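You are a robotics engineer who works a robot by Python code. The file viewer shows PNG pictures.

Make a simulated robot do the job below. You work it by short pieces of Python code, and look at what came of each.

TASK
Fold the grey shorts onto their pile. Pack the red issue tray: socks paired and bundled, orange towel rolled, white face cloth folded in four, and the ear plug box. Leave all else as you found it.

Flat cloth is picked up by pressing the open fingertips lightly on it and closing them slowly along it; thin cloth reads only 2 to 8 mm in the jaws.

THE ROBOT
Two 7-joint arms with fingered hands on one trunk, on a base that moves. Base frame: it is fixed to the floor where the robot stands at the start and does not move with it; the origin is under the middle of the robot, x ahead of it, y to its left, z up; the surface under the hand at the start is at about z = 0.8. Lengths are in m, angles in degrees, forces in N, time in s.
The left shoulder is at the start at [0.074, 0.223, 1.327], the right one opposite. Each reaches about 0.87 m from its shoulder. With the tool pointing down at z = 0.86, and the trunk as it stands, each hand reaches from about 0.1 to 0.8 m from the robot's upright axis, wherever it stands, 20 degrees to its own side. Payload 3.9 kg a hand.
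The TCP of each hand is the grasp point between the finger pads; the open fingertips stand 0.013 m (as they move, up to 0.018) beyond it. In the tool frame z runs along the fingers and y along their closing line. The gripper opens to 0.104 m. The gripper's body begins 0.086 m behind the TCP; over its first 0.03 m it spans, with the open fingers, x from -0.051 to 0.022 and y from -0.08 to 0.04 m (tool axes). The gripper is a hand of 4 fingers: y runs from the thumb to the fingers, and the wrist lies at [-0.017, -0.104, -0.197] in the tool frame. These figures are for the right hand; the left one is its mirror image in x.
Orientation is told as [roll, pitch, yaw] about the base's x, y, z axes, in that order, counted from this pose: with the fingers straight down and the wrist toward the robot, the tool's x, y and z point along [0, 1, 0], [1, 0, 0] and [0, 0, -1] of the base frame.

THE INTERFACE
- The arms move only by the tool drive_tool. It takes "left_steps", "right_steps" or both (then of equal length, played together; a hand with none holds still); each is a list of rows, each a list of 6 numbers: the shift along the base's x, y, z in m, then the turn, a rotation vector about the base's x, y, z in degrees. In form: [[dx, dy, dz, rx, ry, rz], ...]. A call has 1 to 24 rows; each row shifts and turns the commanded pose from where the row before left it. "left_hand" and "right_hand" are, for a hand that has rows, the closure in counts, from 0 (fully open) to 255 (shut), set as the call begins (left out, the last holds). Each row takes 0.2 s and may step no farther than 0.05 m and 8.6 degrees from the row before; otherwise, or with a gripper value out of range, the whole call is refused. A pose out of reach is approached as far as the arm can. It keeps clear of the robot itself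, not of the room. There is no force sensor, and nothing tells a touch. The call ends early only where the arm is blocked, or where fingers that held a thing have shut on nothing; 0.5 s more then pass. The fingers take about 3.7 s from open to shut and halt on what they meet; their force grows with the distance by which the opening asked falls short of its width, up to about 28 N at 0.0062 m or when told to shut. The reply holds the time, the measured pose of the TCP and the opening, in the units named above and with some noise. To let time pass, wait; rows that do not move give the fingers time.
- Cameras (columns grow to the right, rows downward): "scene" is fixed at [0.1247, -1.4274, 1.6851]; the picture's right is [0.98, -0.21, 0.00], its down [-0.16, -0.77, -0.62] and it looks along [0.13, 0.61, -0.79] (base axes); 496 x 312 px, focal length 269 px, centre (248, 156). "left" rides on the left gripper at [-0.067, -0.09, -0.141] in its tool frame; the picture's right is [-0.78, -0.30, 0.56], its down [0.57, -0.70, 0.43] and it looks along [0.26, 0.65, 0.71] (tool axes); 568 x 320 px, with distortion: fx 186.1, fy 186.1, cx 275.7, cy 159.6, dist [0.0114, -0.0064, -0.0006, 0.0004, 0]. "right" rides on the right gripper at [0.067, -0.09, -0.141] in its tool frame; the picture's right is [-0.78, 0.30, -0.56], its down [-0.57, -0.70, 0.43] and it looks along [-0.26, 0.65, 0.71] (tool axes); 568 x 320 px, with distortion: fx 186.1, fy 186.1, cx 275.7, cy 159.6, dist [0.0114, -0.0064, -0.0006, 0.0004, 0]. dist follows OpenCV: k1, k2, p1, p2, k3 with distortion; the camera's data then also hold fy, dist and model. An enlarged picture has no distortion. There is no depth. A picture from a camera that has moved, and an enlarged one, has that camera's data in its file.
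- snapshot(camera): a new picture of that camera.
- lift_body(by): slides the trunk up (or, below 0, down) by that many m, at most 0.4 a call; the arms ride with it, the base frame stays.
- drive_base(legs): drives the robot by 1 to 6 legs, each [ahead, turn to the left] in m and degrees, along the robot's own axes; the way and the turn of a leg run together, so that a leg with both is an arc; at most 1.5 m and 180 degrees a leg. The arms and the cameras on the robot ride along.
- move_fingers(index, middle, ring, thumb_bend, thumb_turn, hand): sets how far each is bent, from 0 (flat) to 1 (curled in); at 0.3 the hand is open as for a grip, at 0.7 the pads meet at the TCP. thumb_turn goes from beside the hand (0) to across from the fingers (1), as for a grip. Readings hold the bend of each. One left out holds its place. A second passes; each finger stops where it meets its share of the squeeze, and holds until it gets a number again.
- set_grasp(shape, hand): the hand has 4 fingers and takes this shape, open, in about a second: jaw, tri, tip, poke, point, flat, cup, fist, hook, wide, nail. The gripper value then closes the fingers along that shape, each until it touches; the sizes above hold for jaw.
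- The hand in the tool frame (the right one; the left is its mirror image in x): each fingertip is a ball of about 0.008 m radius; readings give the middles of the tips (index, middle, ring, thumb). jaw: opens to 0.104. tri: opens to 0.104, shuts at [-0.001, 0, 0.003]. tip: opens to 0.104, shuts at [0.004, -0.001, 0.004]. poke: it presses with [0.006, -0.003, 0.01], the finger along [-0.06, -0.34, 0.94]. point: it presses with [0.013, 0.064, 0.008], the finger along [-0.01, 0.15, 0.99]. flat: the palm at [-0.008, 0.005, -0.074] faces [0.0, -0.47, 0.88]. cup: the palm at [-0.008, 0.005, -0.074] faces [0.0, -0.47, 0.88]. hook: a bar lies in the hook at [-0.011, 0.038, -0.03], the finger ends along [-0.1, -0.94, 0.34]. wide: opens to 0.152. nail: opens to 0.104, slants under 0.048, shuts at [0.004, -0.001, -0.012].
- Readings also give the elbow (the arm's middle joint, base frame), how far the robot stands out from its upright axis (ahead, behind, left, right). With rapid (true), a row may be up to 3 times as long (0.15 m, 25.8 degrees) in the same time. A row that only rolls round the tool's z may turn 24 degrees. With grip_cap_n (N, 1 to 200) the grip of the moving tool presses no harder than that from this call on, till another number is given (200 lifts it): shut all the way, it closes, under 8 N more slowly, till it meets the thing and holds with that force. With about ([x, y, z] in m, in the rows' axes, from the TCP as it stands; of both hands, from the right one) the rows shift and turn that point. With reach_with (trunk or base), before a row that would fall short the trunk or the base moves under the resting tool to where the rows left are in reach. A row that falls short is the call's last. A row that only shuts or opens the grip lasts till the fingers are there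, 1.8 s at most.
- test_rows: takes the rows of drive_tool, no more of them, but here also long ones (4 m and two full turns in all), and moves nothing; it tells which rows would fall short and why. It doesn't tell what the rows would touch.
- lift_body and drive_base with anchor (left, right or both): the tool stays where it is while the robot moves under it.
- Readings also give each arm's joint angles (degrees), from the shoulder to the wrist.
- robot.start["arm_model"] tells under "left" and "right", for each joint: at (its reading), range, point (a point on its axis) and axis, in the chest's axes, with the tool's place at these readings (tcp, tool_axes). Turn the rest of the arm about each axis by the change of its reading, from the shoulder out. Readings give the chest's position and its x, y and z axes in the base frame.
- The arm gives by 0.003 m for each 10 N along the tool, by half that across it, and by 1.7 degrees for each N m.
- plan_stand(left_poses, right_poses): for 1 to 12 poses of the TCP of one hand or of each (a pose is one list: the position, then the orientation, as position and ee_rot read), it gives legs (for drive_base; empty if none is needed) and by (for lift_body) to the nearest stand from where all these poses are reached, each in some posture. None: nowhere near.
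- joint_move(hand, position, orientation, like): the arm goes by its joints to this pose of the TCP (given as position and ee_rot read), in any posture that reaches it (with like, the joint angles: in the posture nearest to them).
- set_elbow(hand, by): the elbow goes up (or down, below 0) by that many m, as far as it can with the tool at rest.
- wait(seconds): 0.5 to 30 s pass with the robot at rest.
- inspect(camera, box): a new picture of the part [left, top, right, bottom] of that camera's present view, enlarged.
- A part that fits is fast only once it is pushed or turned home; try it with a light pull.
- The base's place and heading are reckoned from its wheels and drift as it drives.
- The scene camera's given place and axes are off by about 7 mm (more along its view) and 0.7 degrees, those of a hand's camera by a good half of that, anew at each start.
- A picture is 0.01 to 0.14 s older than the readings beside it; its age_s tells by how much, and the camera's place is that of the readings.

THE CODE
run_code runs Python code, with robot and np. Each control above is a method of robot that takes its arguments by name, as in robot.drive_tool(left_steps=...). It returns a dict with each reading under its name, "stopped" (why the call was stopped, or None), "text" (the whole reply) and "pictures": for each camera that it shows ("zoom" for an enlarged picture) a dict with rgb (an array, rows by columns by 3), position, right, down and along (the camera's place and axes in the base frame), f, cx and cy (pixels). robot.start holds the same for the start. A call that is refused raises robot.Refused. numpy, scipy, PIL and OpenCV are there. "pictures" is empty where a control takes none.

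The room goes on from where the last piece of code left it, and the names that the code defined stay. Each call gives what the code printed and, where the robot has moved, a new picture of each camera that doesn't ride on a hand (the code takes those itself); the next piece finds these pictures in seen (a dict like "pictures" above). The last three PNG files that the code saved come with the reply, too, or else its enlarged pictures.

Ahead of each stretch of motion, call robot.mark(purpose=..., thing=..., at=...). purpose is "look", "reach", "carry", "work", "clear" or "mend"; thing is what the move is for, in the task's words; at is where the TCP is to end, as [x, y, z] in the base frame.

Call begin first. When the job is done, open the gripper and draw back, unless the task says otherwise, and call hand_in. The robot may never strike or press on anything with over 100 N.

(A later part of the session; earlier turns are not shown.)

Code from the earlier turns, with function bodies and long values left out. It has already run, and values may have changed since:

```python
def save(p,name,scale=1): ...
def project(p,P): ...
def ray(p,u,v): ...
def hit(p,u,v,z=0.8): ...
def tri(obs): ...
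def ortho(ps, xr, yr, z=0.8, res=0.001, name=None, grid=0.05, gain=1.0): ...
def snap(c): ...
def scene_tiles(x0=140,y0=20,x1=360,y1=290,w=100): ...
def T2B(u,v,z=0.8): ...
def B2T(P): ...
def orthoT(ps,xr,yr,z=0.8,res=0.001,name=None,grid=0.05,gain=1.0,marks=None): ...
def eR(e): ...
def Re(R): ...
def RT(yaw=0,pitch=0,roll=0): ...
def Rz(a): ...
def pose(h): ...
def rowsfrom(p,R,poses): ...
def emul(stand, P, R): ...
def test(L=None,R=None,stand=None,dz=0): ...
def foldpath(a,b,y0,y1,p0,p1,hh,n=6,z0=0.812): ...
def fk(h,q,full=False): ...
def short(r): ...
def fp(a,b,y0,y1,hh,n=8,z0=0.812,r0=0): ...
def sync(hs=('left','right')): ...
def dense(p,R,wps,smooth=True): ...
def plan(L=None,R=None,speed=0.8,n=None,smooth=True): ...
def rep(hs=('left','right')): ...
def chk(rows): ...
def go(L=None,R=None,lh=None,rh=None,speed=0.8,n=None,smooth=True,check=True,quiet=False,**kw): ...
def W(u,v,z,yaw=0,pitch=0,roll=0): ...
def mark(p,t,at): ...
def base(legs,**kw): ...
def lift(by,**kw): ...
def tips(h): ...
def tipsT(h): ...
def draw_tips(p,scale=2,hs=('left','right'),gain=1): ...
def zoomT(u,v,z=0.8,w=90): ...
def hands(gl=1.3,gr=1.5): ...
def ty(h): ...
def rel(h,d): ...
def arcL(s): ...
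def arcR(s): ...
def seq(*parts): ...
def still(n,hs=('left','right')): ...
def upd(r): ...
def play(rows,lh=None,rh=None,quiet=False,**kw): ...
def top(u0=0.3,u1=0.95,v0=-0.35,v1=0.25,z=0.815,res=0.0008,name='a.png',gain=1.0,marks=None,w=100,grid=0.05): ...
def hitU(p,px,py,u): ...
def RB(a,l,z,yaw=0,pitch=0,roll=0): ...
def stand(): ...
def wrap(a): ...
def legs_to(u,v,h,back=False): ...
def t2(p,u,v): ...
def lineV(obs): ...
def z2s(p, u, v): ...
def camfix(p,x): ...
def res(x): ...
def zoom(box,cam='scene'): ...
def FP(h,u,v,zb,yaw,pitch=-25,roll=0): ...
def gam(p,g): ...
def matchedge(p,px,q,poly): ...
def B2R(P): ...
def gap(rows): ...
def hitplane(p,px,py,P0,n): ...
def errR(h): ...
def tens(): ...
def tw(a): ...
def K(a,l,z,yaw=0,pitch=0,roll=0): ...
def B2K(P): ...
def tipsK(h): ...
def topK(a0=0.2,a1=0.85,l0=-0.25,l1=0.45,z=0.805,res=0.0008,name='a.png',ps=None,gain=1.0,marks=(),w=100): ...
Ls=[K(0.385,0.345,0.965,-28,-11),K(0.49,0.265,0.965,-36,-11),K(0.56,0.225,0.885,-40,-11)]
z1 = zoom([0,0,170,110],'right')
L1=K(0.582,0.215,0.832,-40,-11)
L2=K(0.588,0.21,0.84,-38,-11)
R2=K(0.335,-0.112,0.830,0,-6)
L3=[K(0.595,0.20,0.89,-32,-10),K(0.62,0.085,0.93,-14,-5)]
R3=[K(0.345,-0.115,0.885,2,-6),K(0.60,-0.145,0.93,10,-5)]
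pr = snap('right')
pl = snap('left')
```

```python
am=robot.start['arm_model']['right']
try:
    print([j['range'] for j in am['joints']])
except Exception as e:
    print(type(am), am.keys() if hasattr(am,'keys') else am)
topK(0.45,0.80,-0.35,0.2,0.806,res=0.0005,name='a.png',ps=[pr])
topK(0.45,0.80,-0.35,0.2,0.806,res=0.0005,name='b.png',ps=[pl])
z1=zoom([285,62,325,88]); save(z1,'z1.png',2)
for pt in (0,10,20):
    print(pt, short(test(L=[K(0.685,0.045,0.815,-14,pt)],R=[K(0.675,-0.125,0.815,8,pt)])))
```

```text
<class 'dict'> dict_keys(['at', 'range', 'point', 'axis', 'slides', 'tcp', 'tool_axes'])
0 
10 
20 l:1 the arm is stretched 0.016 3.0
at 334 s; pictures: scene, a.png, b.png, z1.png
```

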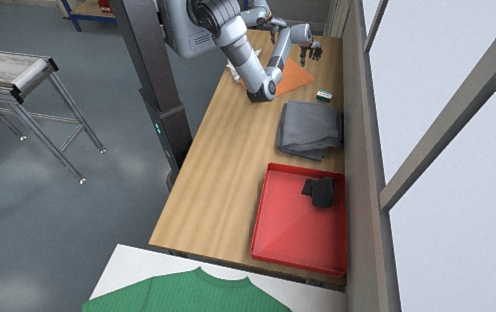

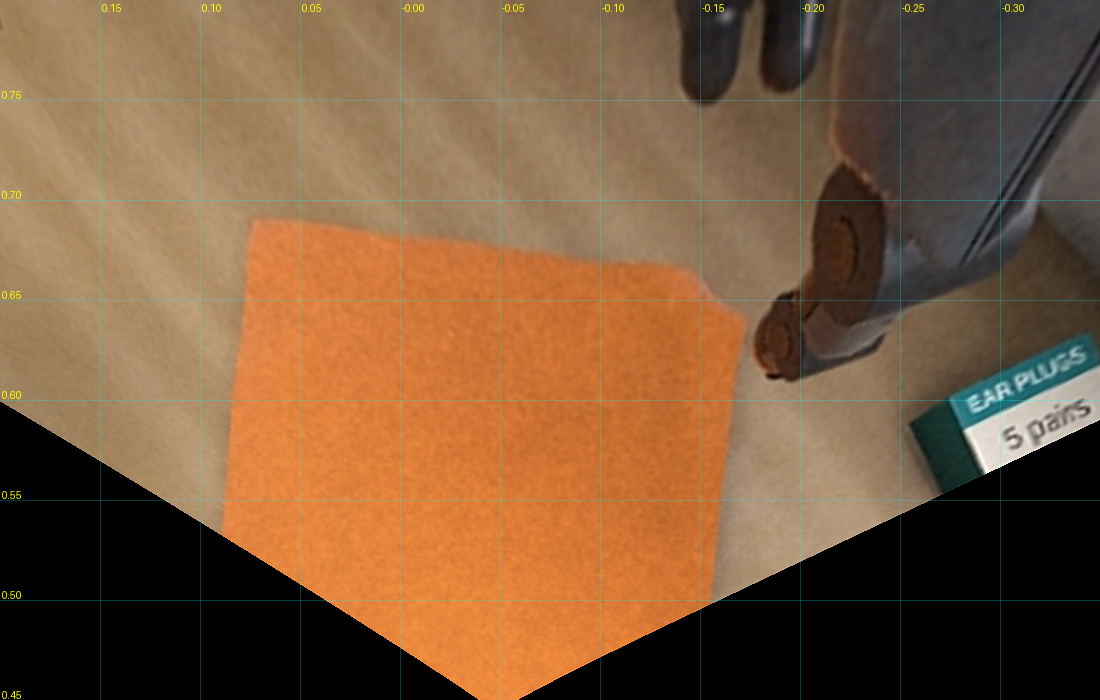

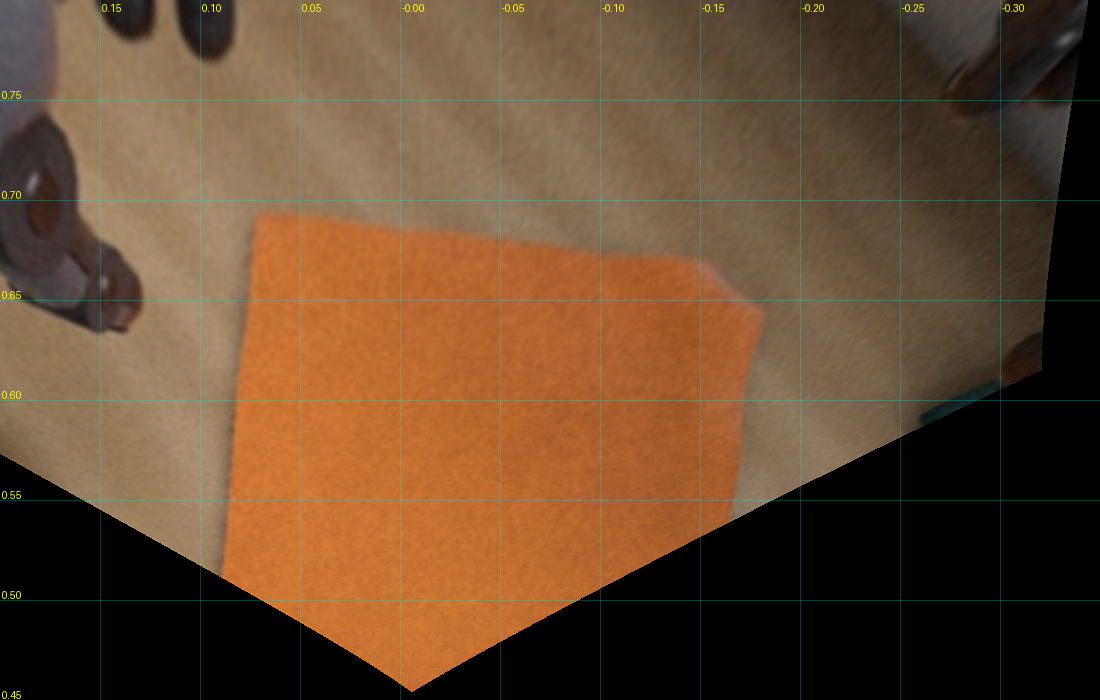

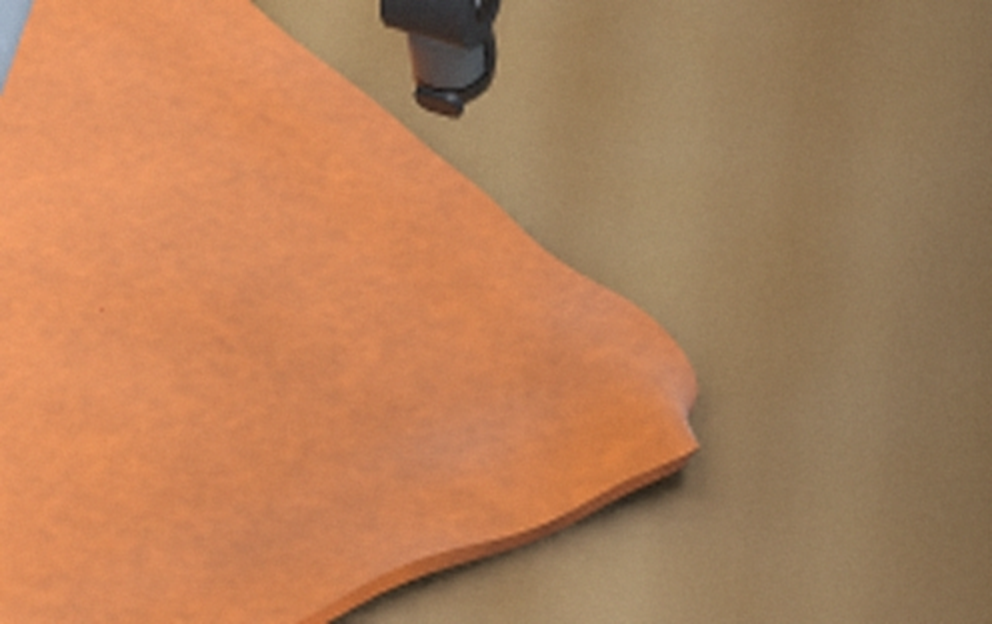

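```python
TM=np.array([0.678,-0.048]); TY=-6.0
def TW(h,s,w,z,pitch=0,toe=8,roll=0):
    c,sn=np.cos(np.radians(TY)),np.sin(np.radians(TY))
    d=np.array([c,sn]); n=np.array([-sn,c])
    q=TM-s*d+w*n
    return K(q[0],q[1],z,TY+(toe if h=='right' else -toe),pitch,roll)
def K2W(P):
    P=np.atleast_2d(P); c,sn=np.cos(np.radians(TY)),np.sin(np.radians(TY))
    d=np.array([c,sn]); n=np.array([-sn,c])
    q=P[:,:2]-TM
    return np.c_[-q@d,q@n,P[:,2]]
def tipsW(h): return np.round(K2W(tipsK(h)),4)
WL,WR=0.082,-0.082
def both(s,z,pitch,dzr=-0.001,toe=8,dw=0):
    return TW('left',s,WL+dw,z,pitch,toe),TW('right',s,WR-dw,z+dzr,pitch,toe)
def two(lst,**kw):
    P=[both(*x) for x in lst]
    return go(L=[p[0] for p in P],R=[p[1] for p in P],**kw)
def ttwo(lst):
    P=[both(*x) for x in lst]
    return short(test(L=[p[0] for p in P],R=[p[1] for p in P]))
print('test',ttwo([(0.012,0.85,0),(0.012,0.8145,0),(0.025,0.8145,0),(0.06,0.855,-20),(0.11,0.83,-40)]))
mark('reach','orange towel',both(0.012,0.8145,0)[1])
two([(0.014,0.865,0),(0.012,0.826,0)],lh=170,rh=170,speed=0.7)
print(tipsW('left'));print(tipsW('right'))
hands()
```

```text
test 
l T [0.6481 0.1279 0.8261] rpyT [ 0.1 -0.1 32.6] err [-1.6 -1.6  0.1] w 0.0342 bend [0.57, 0.57, 0.57, 0.57, 1.0] q [38, 10, -47, 54, 13, -43, 38]
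r T [0.755  0.0041 0.8258] rpyT [ 0.2 -0.1 48.7] err [-1.7 -1.   0.8] w 0.0359 bend [0.57, 0.57, 0.56, 0.55, 1.0] q [26, 12, -32, 65, 2, -49, 37]
  t 336.2 chest z 1.326 base [0.0423, -0.4382, 23.4] stopped None
[[-0.0088  0.0688  0.8225]
 [-0.0116  0.09    0.8223]
 [-0.0152  0.1098  0.8263]
 [ 0.0404  0.0852  0.8232]]
[[-0.0093 -0.0693  0.8214]
 [-0.0125 -0.0891  0.8219]
 [-0.0163 -0.1099  0.8253]
 [ 0.04   -0.0858  0.8242]]
at 336 s; pictures: scene, h.png
```

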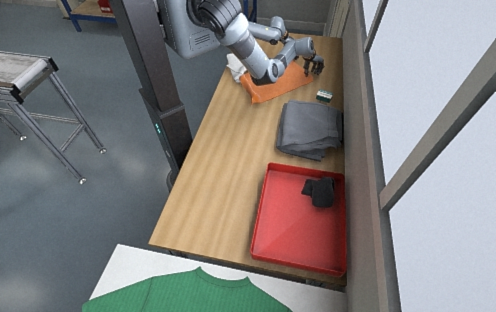

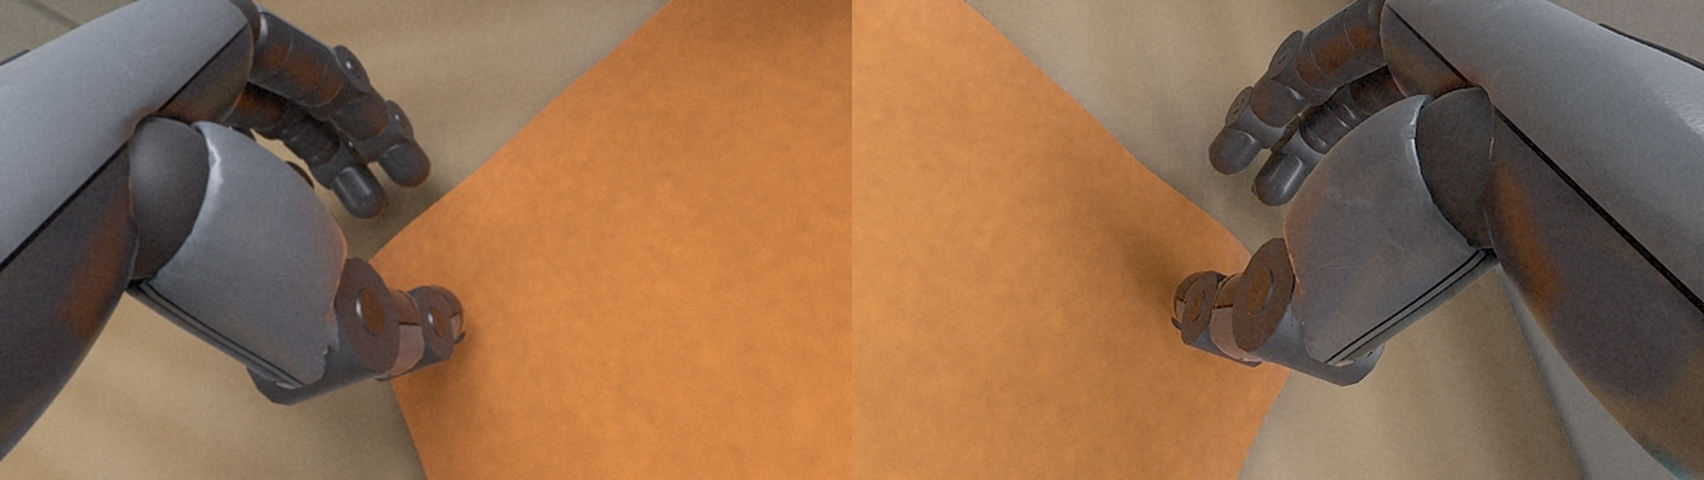

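```python
two([(0.002,0.8145,0)],speed=0.4,quiet=True)
print(tipsW('left'));print(tipsW('right'))
mark('work','orange towel',both(0.018,0.8145,0)[1])
two([(0.018,0.8145,0)],lh=255,rh=255,n=7,grip_cap_n=9)
print(tipsW('left'));print(tipsW('right'))
hands()
z1=zoom([270,50,330,88]); save(z1,'z1.png',2)
```

```text
[[-0.0188  0.0682  0.8142]
 [-0.0215  0.0894  0.8139]
 [-0.0251  0.1092  0.818 ]
 [ 0.031   0.085   0.8143]]
[[-0.0194 -0.069   0.8109]
 [-0.0226 -0.0888  0.8114]
 [-0.0263 -0.1096  0.8149]
 [ 0.0296 -0.0856  0.812 ]]
l T [0.6449 0.124  0.8183] rpyT [ 0.1 -0.3 32.5] err [-0.3 -1.5  3.8] w 0.0 bend [0.71, 0.71, 0.72, 0.69, 1.0] q [37, 10, -47, 54, 12, -42, 38]
r T [7.496e-01 8.000e-04 8.160e-01] rpyT [ 0.2 -0.2 48.7] err [-2.5 -0.4  2.5] w 0.0 bend [0.7, 0.71, 0.72, 0.7, 1.0] q [25, 11, -32, 64, 1, -48, 38]
  t 339.4 chest z 1.3259 base [0.0423, -0.4381, 23.4] stopped None
[[0.0207 0.0743 0.8154]
 [0.0141 0.0913 0.813 ]
 [0.0144 0.1095 0.817 ]
 [0.0304 0.083  0.8148]]
[[ 0.0178 -0.0734  0.8128]
 [ 0.0153 -0.0909  0.8108]
 [ 0.0165 -0.1094  0.8148]
 [ 0.0284 -0.0815  0.8113]]
at 339 s; pictures: scene, h.png, z1.png
```

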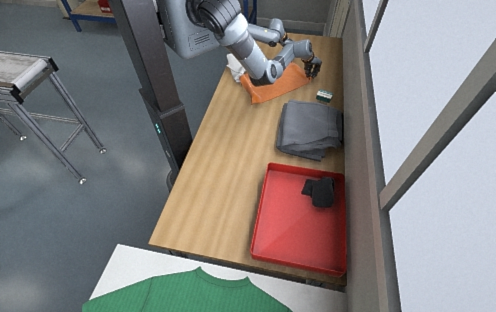

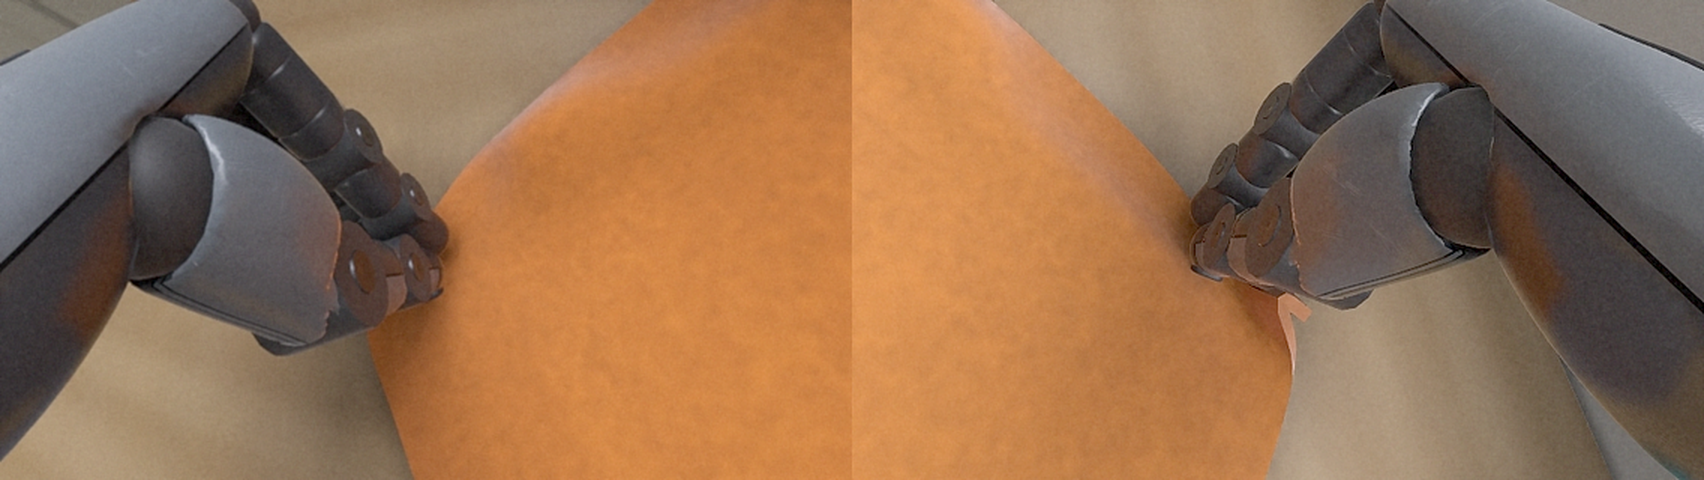

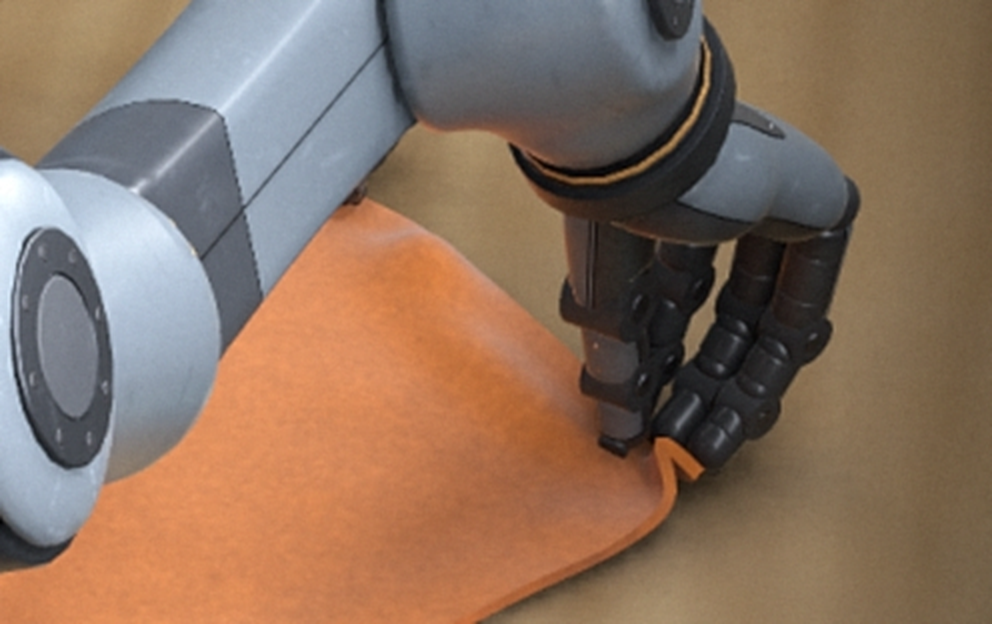

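```python
z1=zoom([220,90,380,240],'left'); save(z1,'z1.png',2)
z2=zoom([170,90,330,240],'right'); save(z2,'z2.png',2)
```

```text
at 339 s; pictures: z1.png, z2.png
```

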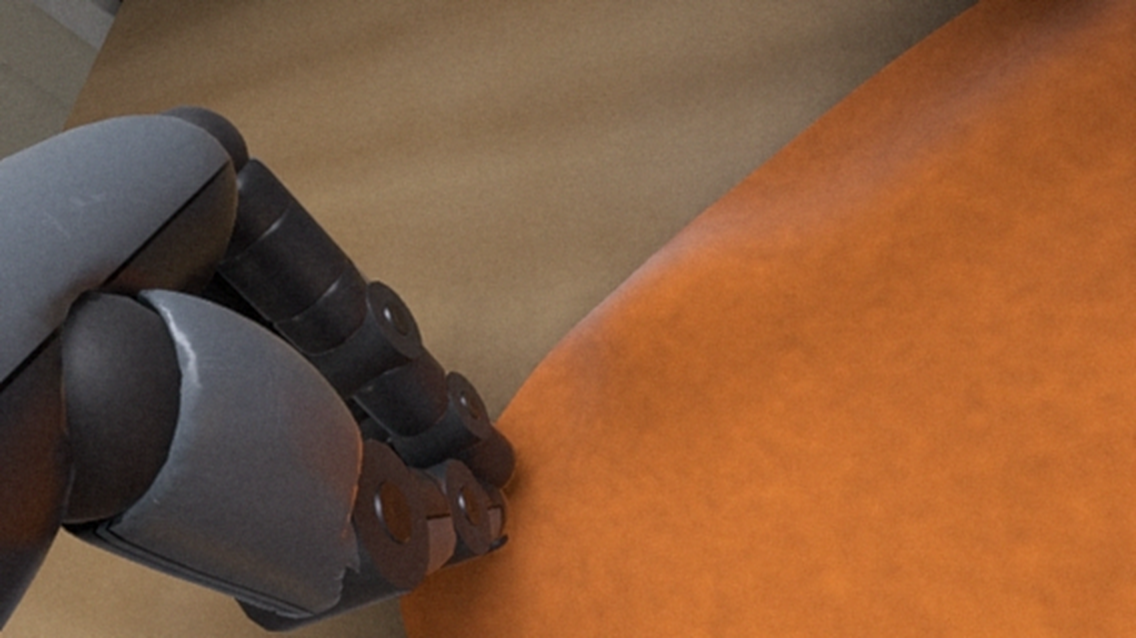

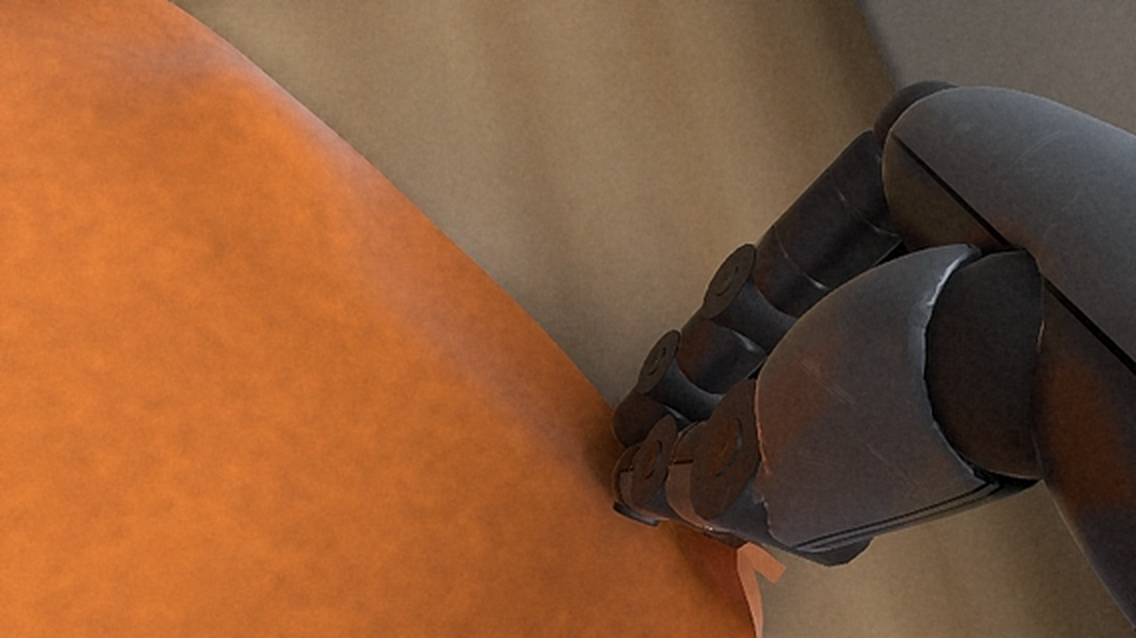

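```python
two([(0.021,0.831,-3)],speed=0.4)
hands()
z1=zoom([270,50,330,88]); save(z1,'z1.png',2)
```

```text
l T [0.6416 0.1216 0.8319] rpyT [-0.  -2.9 32.6] err [-1.3 -1.9  0.9] w 0.0 bend [0.71, 0.71, 0.72, 0.7, 1.0] q [33, 12, -46, 61, 8, -43, 40]
r T [ 0.7478 -0.002   0.8299] rpyT [ 0.1 -3.1 48.7] err [-2.1 -1.2 -0.1] w 0.0 bend [0.7, 0.71, 0.71, 0.7, 1.0] q [22, 12, -32, 70, -2, -48, 39]
  t 340.9 chest z 1.326 base [0.0423, -0.4382, 23.4] stopped None
at 342 s; pictures: scene, h.png, z1.png
```

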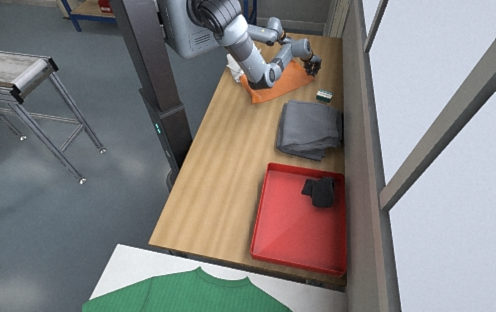

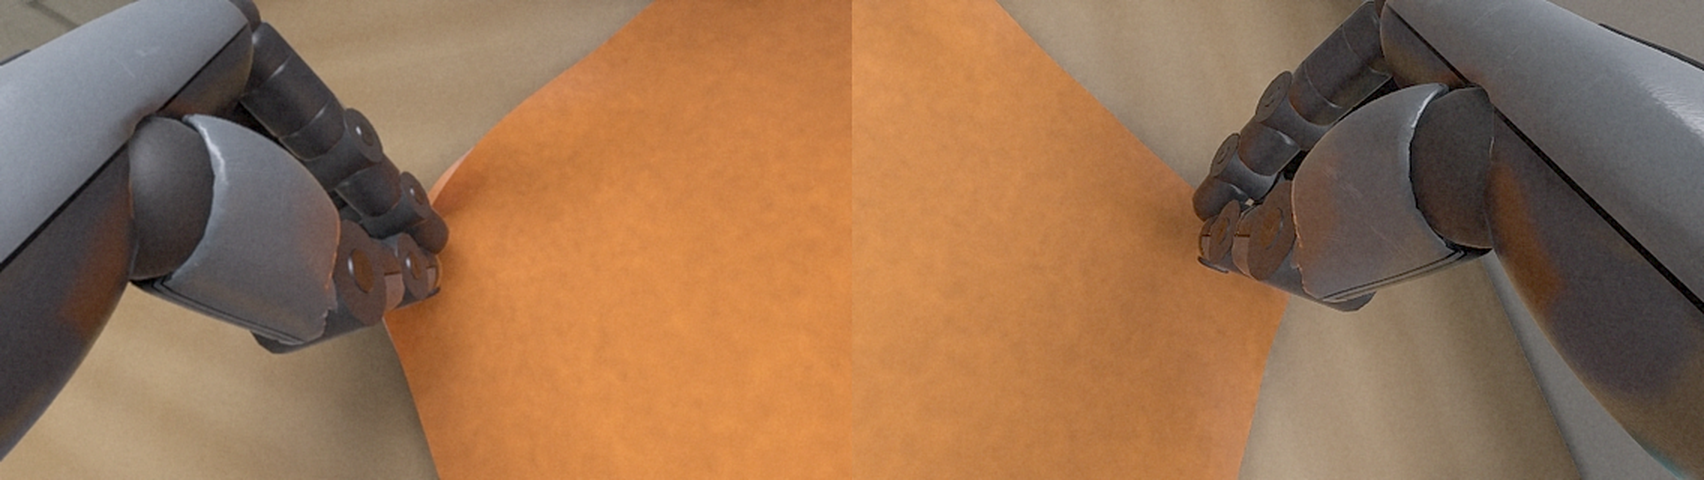

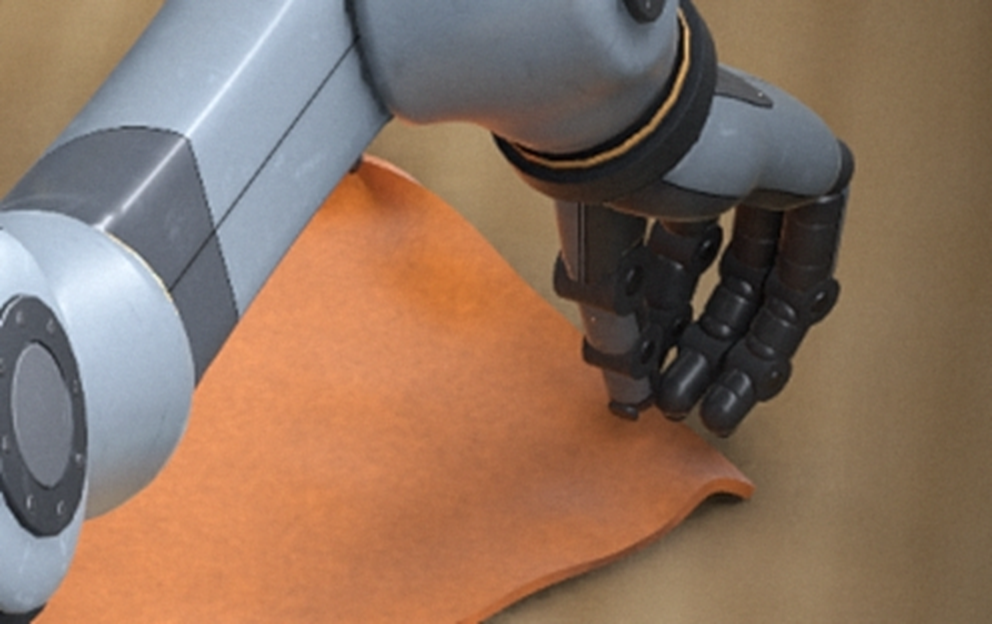

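```python
z1=zoom([220,70,380,240],'left'); save(z1,'z1.png',2)
z2=zoom([282,52,310,70]); save(z2,'z2.png',2)
pr=snap('right'); save(pr,'r.png',2)
```

```text
at 345 s; pictures: z1.png, z2.png, r.png
```

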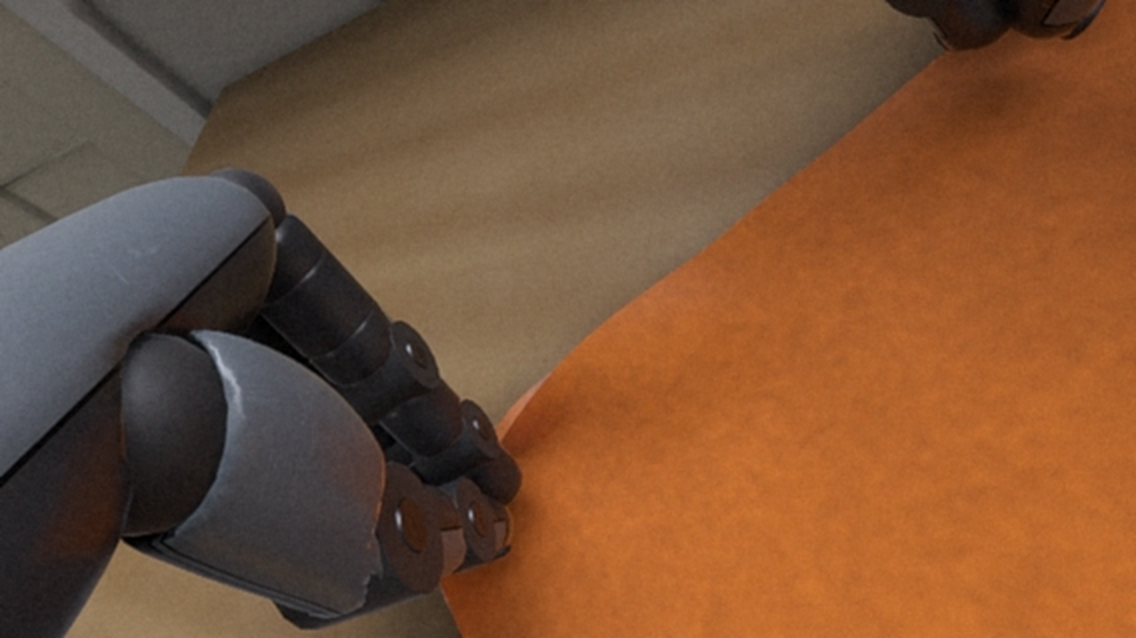

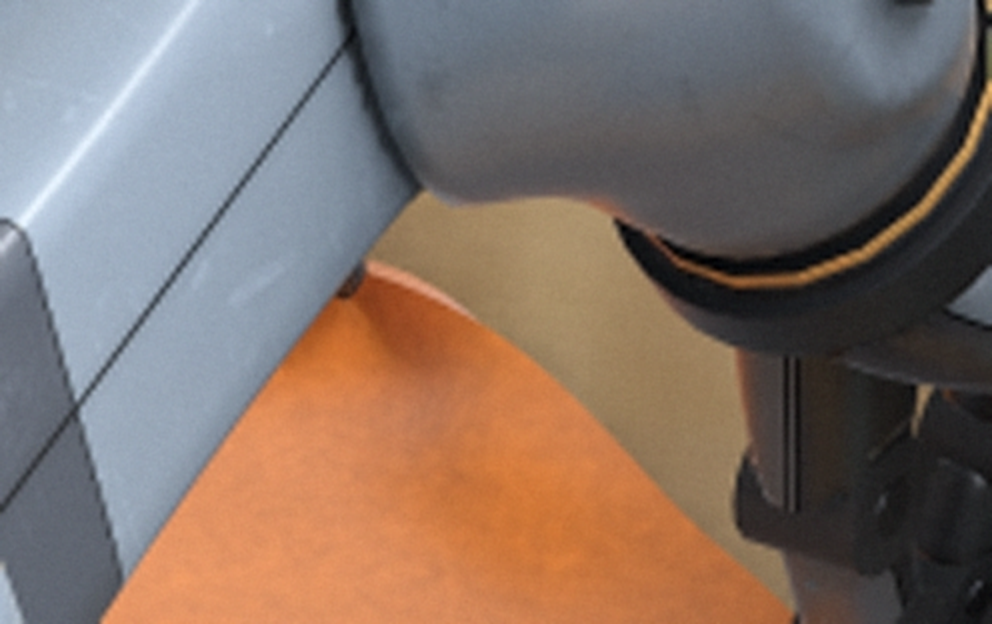

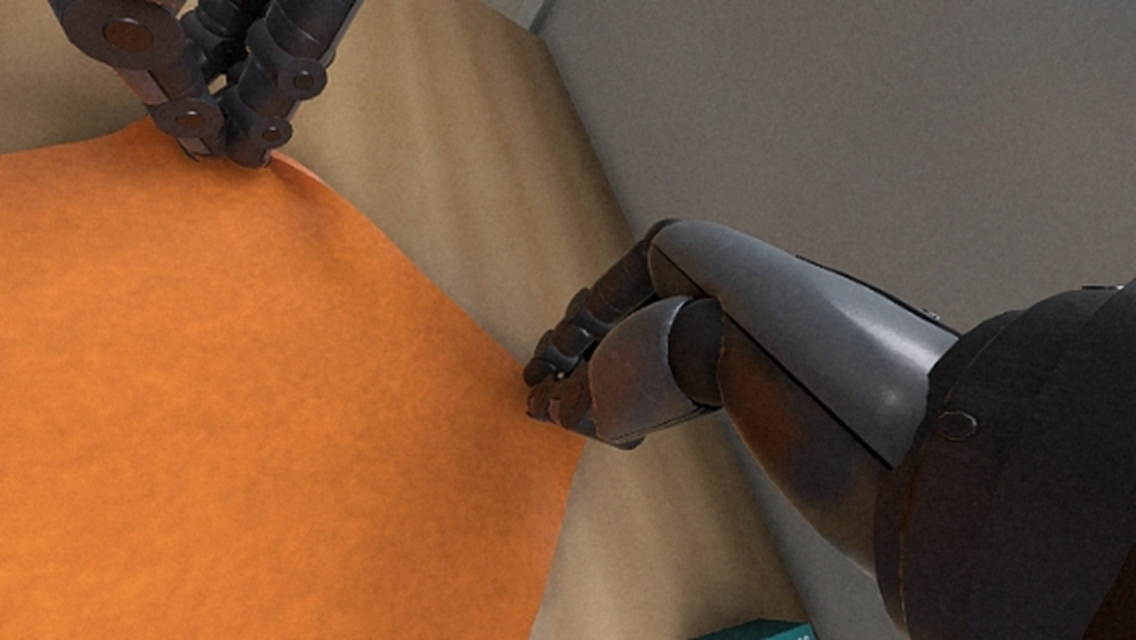

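```python
pl=snap('left')
def topW(s0=-0.06,s1=0.25,w0=-0.2,w1=0.2,z=0.806,res=0.0004,name='a.png',ps=None,gain=1.0,grid=0.02,marks=()):
    import cv2
    from PIL import Image, ImageDraw
    c,sn=np.cos(np.radians(TY)),np.sin(np.radians(TY))
    d=np.array([c,sn]); n=np.array([-sn,c])
    S=np.arange(s0,s1,res); Wd=np.arange(w1,w0,-res)
    SS,WW=np.meshgrid(S,Wd,indexing='ij')
    O=K(0,0,0)[0]; ea=K(1,0,0)[0]-O; el=K(0,1,0)[0]-O
    A=TM[0]-SS*d[0]+WW*n[0]; Lq=TM[1]-SS*d[1]+WW*n[1]
    P=O+A[...,None]*ea+Lq[...,None]*el; P[...,2]=z
    out=None
    for p in ps:
        D=P-np.array(p['position'])
        x=D@np.array(p['right']); y=D@np.array(p['down']); zz=D@np.array(p['along'])
        xn=x/zz; yn=y/zz
        if p.get('dist') is not None:
            k1,k2,p1,p2,k3=p['dist']; r2=xn**2+yn**2; f=1+k1*r2+k2*r2**2
            xn,yn=xn*f+2*p1*xn*yn+p2*(r2+2*xn*xn), yn*f+p1*(r2+2*yn*yn)+2*p2*xn*yn
        U=(p['cx']+p['f']*xn-0.5).astype(np.float32); V=(p['cy']+p['f']*yn-0.5).astype(np.float32)
        U[zz<=0]=-10
        im=cv2.remap(np.ascontiguousarray(p['rgb']),U,V,cv2.INTER_CUBIC)
        im=(255*np.clip(im/255.,0,1)**(1/gain)).astype(np.uint8)
        out=im if out is None else np.concatenate([out,im],1)
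    I=Image.fromarray(out); dr=ImageDraw.Draw(I,'RGBA'); Wp=len(Wd)
    for k in range(len(ps)):
        for s in np.arange(np.ceil(s0/grid)*grid,s1,grid):
            y=(s-s0)/res; dr.line([(k*Wp,y),((k+1)*Wp,y)],fill=(0,255,255,60)); dr.text((k*Wp+2,y),'%.2f'%s,fill=(255,255,0))
        for w in np.arange(np.ceil(w0/grid)*grid,w1,grid):
            x=k*Wp+(w1-w)/res; dr.line([(x,0),(x,len(S))],fill=(0,255,255,60)); dr.text((x+1,2),'%.2f'%w,fill=(255,255,0))
        for m in marks:
            x=k*Wp+(w1-m[1])/res; y=(m[0]-s0)/res; dr.ellipse([x-3,y-3,x+3,y+3],fill=(255,0,255))
    I.save(name)
print(type(K(0,0,0)), K(0,0,0))
topW(-0.06,0.12,-0.18,0.18,0.807,0.0005,'a.png',[pl,pr],1.3,marks=list(tipsW('right'))+list(tipsW('left')))
```

```text
<class 'tuple'> (array([ 0.0426, -0.438 ,  0.    ]), array([[-0.39714789,  0.91775463,  0.        ],
       [ 0.91775463,  0.39714789,  0.        ],
       [ 0.        ,  0.        , -1.        ]]))
at 346 s; pictures: a.png
```

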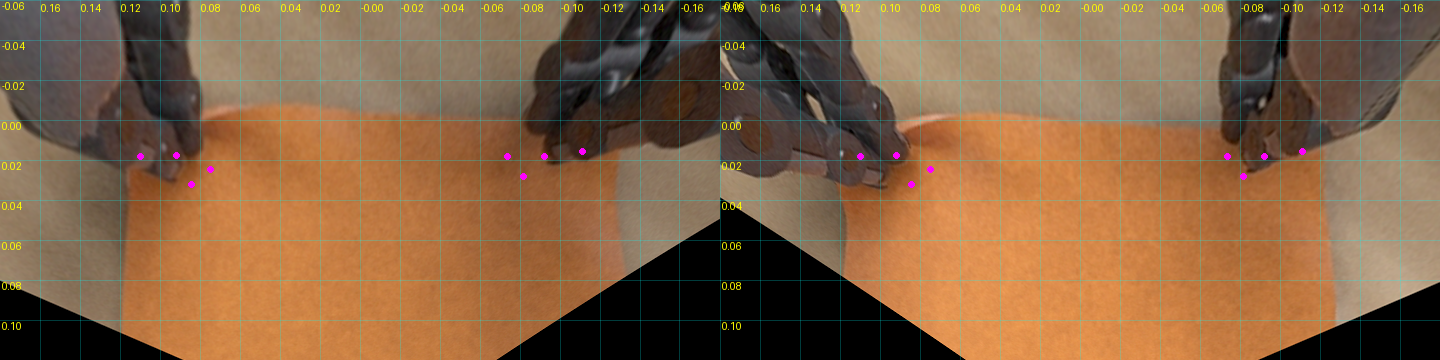

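```python
Ra=TW('right',0.013,WR,0.826,0); Rb=TW('right',0.013,WR,0.8128,0); Rc=TW('right',0.037,WR,0.8128,0)
mark('mend','orange towel',Rc)
go(R=[Ra],rh=132,n=7,quiet=True)
go(R=[Rb],speed=0.4,quiet=True)
print(tipsW('right'))
go(R=[Rc],rh=255,n=10,grip_cap_n=14)
print(tipsW('right'))
pl=snap('left'); pr=snap('right'); save(pl,'l.png',2); save(pr,'r.png',2)
z1=zoom([270,50,330,88]); save(z1,'z1.png',2)
```

```text
[[-0.0161 -0.0662  0.8121]
 [-0.0186 -0.0871  0.8109]
 [-0.0215 -0.1082  0.816 ]
 [ 0.0497 -0.0868  0.8126]]
r T [ 0.7361 -0.0103  0.8163] rpyT [ 0.2 -0.4 48.7] err [-1.6  0.9  3.5] w 0.0 bend [0.69, 0.7, 0.72, 0.7, 1.0] q [21, 12, -32, 70, -1, -50, 38]
  t 350.7 chest z 1.3258 base [0.0423, -0.4381, 23.4] stopped None
[[ 0.0353 -0.0732  0.8123]
 [ 0.0322 -0.0913  0.811 ]
 [ 0.0341 -0.1089  0.8162]
 [ 0.051  -0.0838  0.8124]]
at 351 s; pictures: scene, l.png, r.png, z1.png
```

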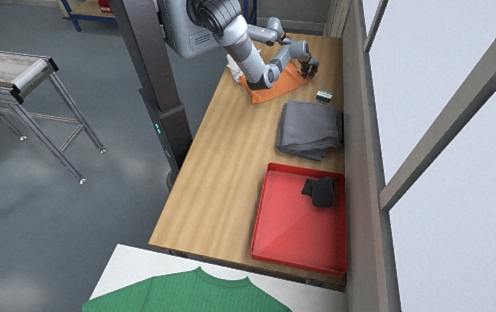

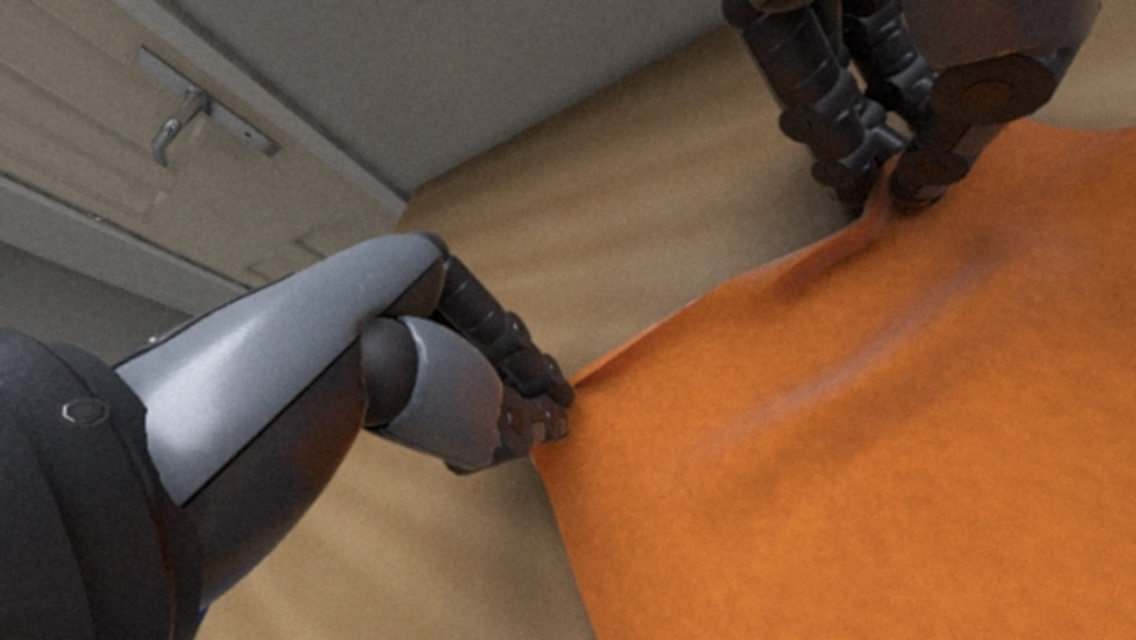

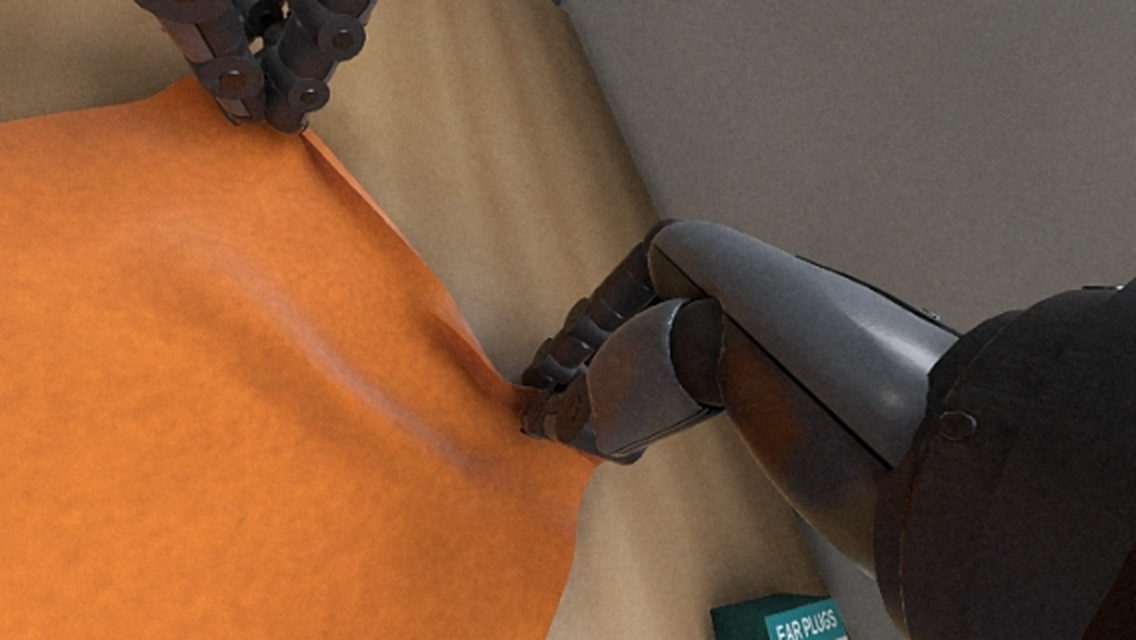

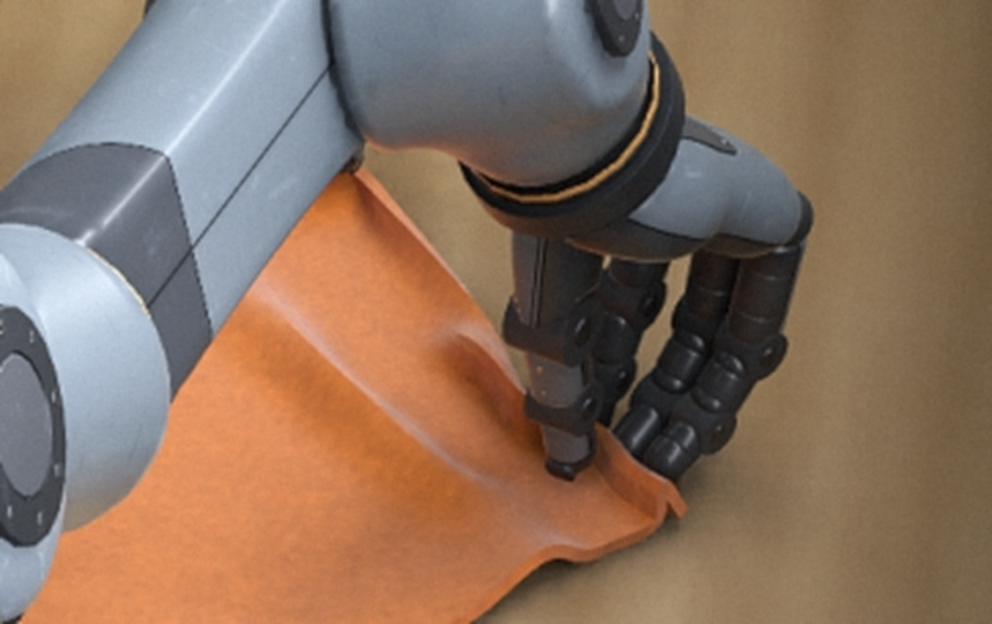

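```python
Ls=[TW('left',s,WL,z,p) for s,z,p in [(0.045,0.856,-14),(0.088,0.856,-29),(0.116,0.832,-40)]]
Rs=[TW('right',s,WR,z,p) for s,z,p in [(0.050,0.840,-14),(0.080,0.846,-29),(0.100,0.831,-40)]]
mark('work','orange towel',Rs[-1])
go(L=Ls,R=Rs,speed=0.5)
print(tipsW('left'));print(tipsW('right'))
pl=snap('left'); pr=snap('right'); save(pl,'l.png',2); save(pr,'r.png',2)
z1=zoom([265,52,325,90]); save(z1,'z1.png',2)
```

```text
l T [0.5687 0.0591 0.8323] rpyT [  0.2 -40.2  32.6] err [-2.2 -2.5  0.3] w 0.0 bend [0.71, 0.71, 0.72, 0.7, 1.0] q [3, 18, -37, 71, -110, -20, 134]
r T [ 0.6879 -0.0541  0.8305] rpyT [ -0.1 -40.2  48.8] err [-2.  -1.8 -0.5] w 0.0 bend [0.68, 0.7, 0.72, 0.7, 1.0] q [-3, 16, -29, 74, -106, -24, 127]
  t 353.4 chest z 1.3255 base [0.0423, -0.4382, 23.4] stopped None
[[0.1188 0.0745 0.8297]
 [0.1124 0.0913 0.83  ]
 [0.1139 0.1098 0.8318]
 [0.1234 0.0841 0.8247]]
[[ 0.0974 -0.0739  0.8294]
 [ 0.0948 -0.0916  0.8279]
 [ 0.0991 -0.1107  0.8302]
 [ 0.109  -0.0847  0.8201]]
at 353 s; pictures: scene, l.png, r.png, z1.png
```

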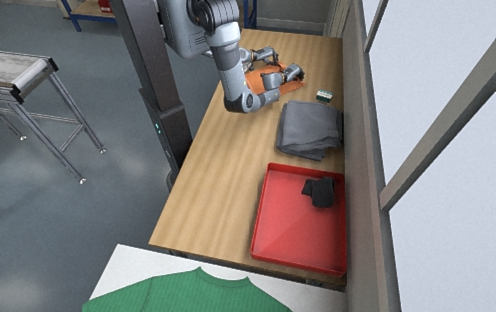

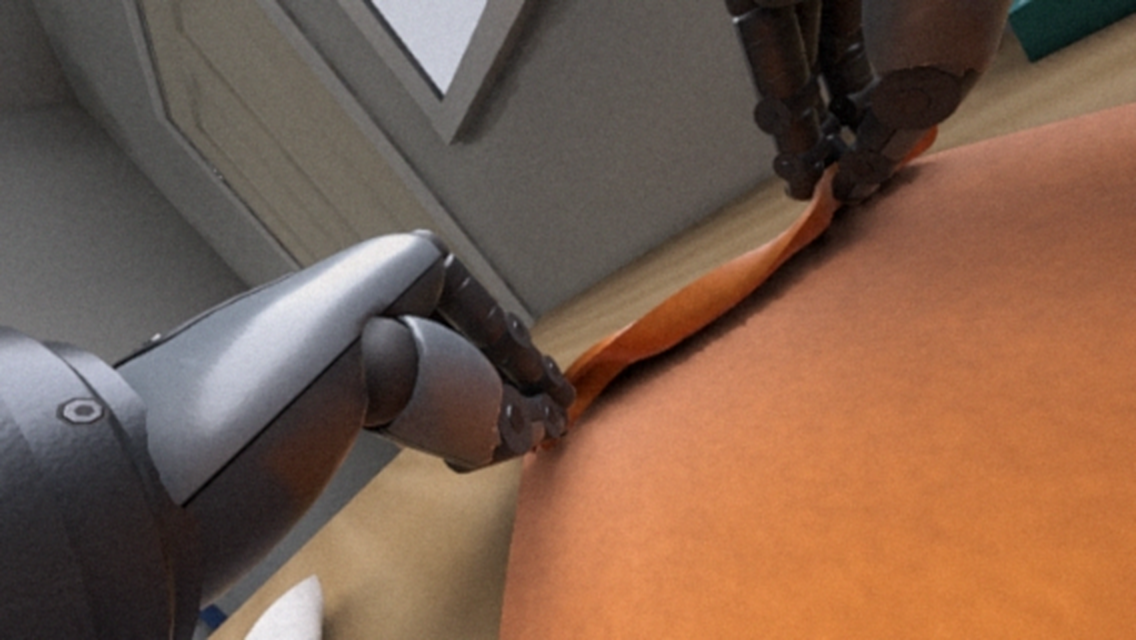

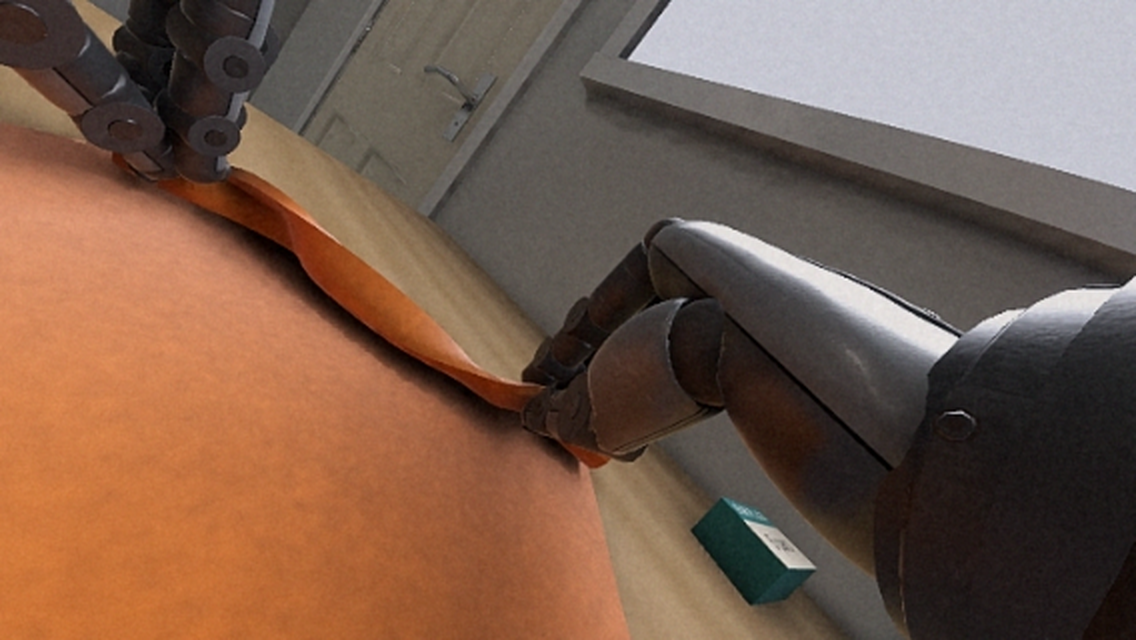

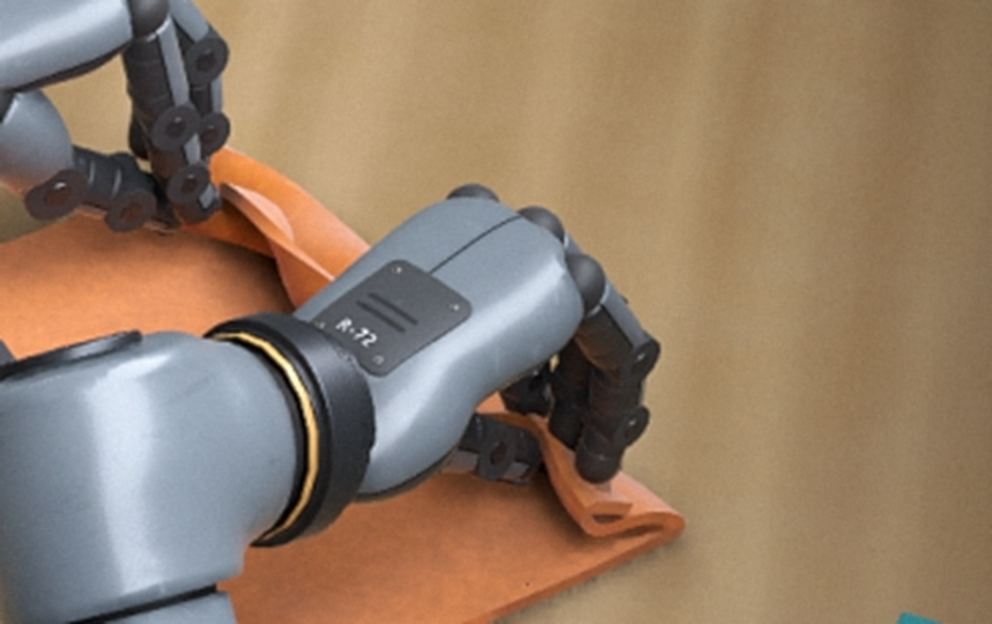

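```python
mark('clear','orange towel',TW('right',0.09,WR,0.865,0))
go(L=[TW('left',0.121,WL,0.846,-35)],R=[TW('right',0.106,WR,0.846,-35)],lh=110,rh=110,n=5,quiet=True)
mark('reach','orange towel',TW('right',0.09,WR,0.865,0))
go(L=[TW('left',0.118,WL,0.862,-20),TW('left',0.092,WL,0.866,0)],R=[TW('right',0.108,WR,0.862,-20),TW('right',0.09,WR,0.866,0)],speed=0.8)
pl=snap('left'); pr=snap('right'); hands()
topW(-0.02,0.2,-0.18,0.18,0.815,0.0005,'a.png',[pl,pr],1.3)
z1=zoom([265,52,325,90]); save(z1,'z1.png',2)
```

```text
l T [0.5871 0.0747 0.8668] rpyT [ 0.2  0.1 32.7] err [-1.9 -2.5  0.8] w 0.0605 bend [0.47, 0.47, 0.47, 0.46, 1.0] q [23, 20, -46, 86, 7, -58, 41]
r T [ 0.6957 -0.0472  0.8658] rpyT [-0.1 -0.1 48.7] err [-1.8 -1.4 -0.2] w 0.0594 bend [0.47, 0.47, 0.47, 0.47, 0.99] q [12, 16, -33, 92, -3, -62, 39]
  t 357.5 chest z 1.3254 base [0.0423, -0.4382, 23.4] stopped None
at 358 s; pictures: scene, h.png, a.png, z1.png
```

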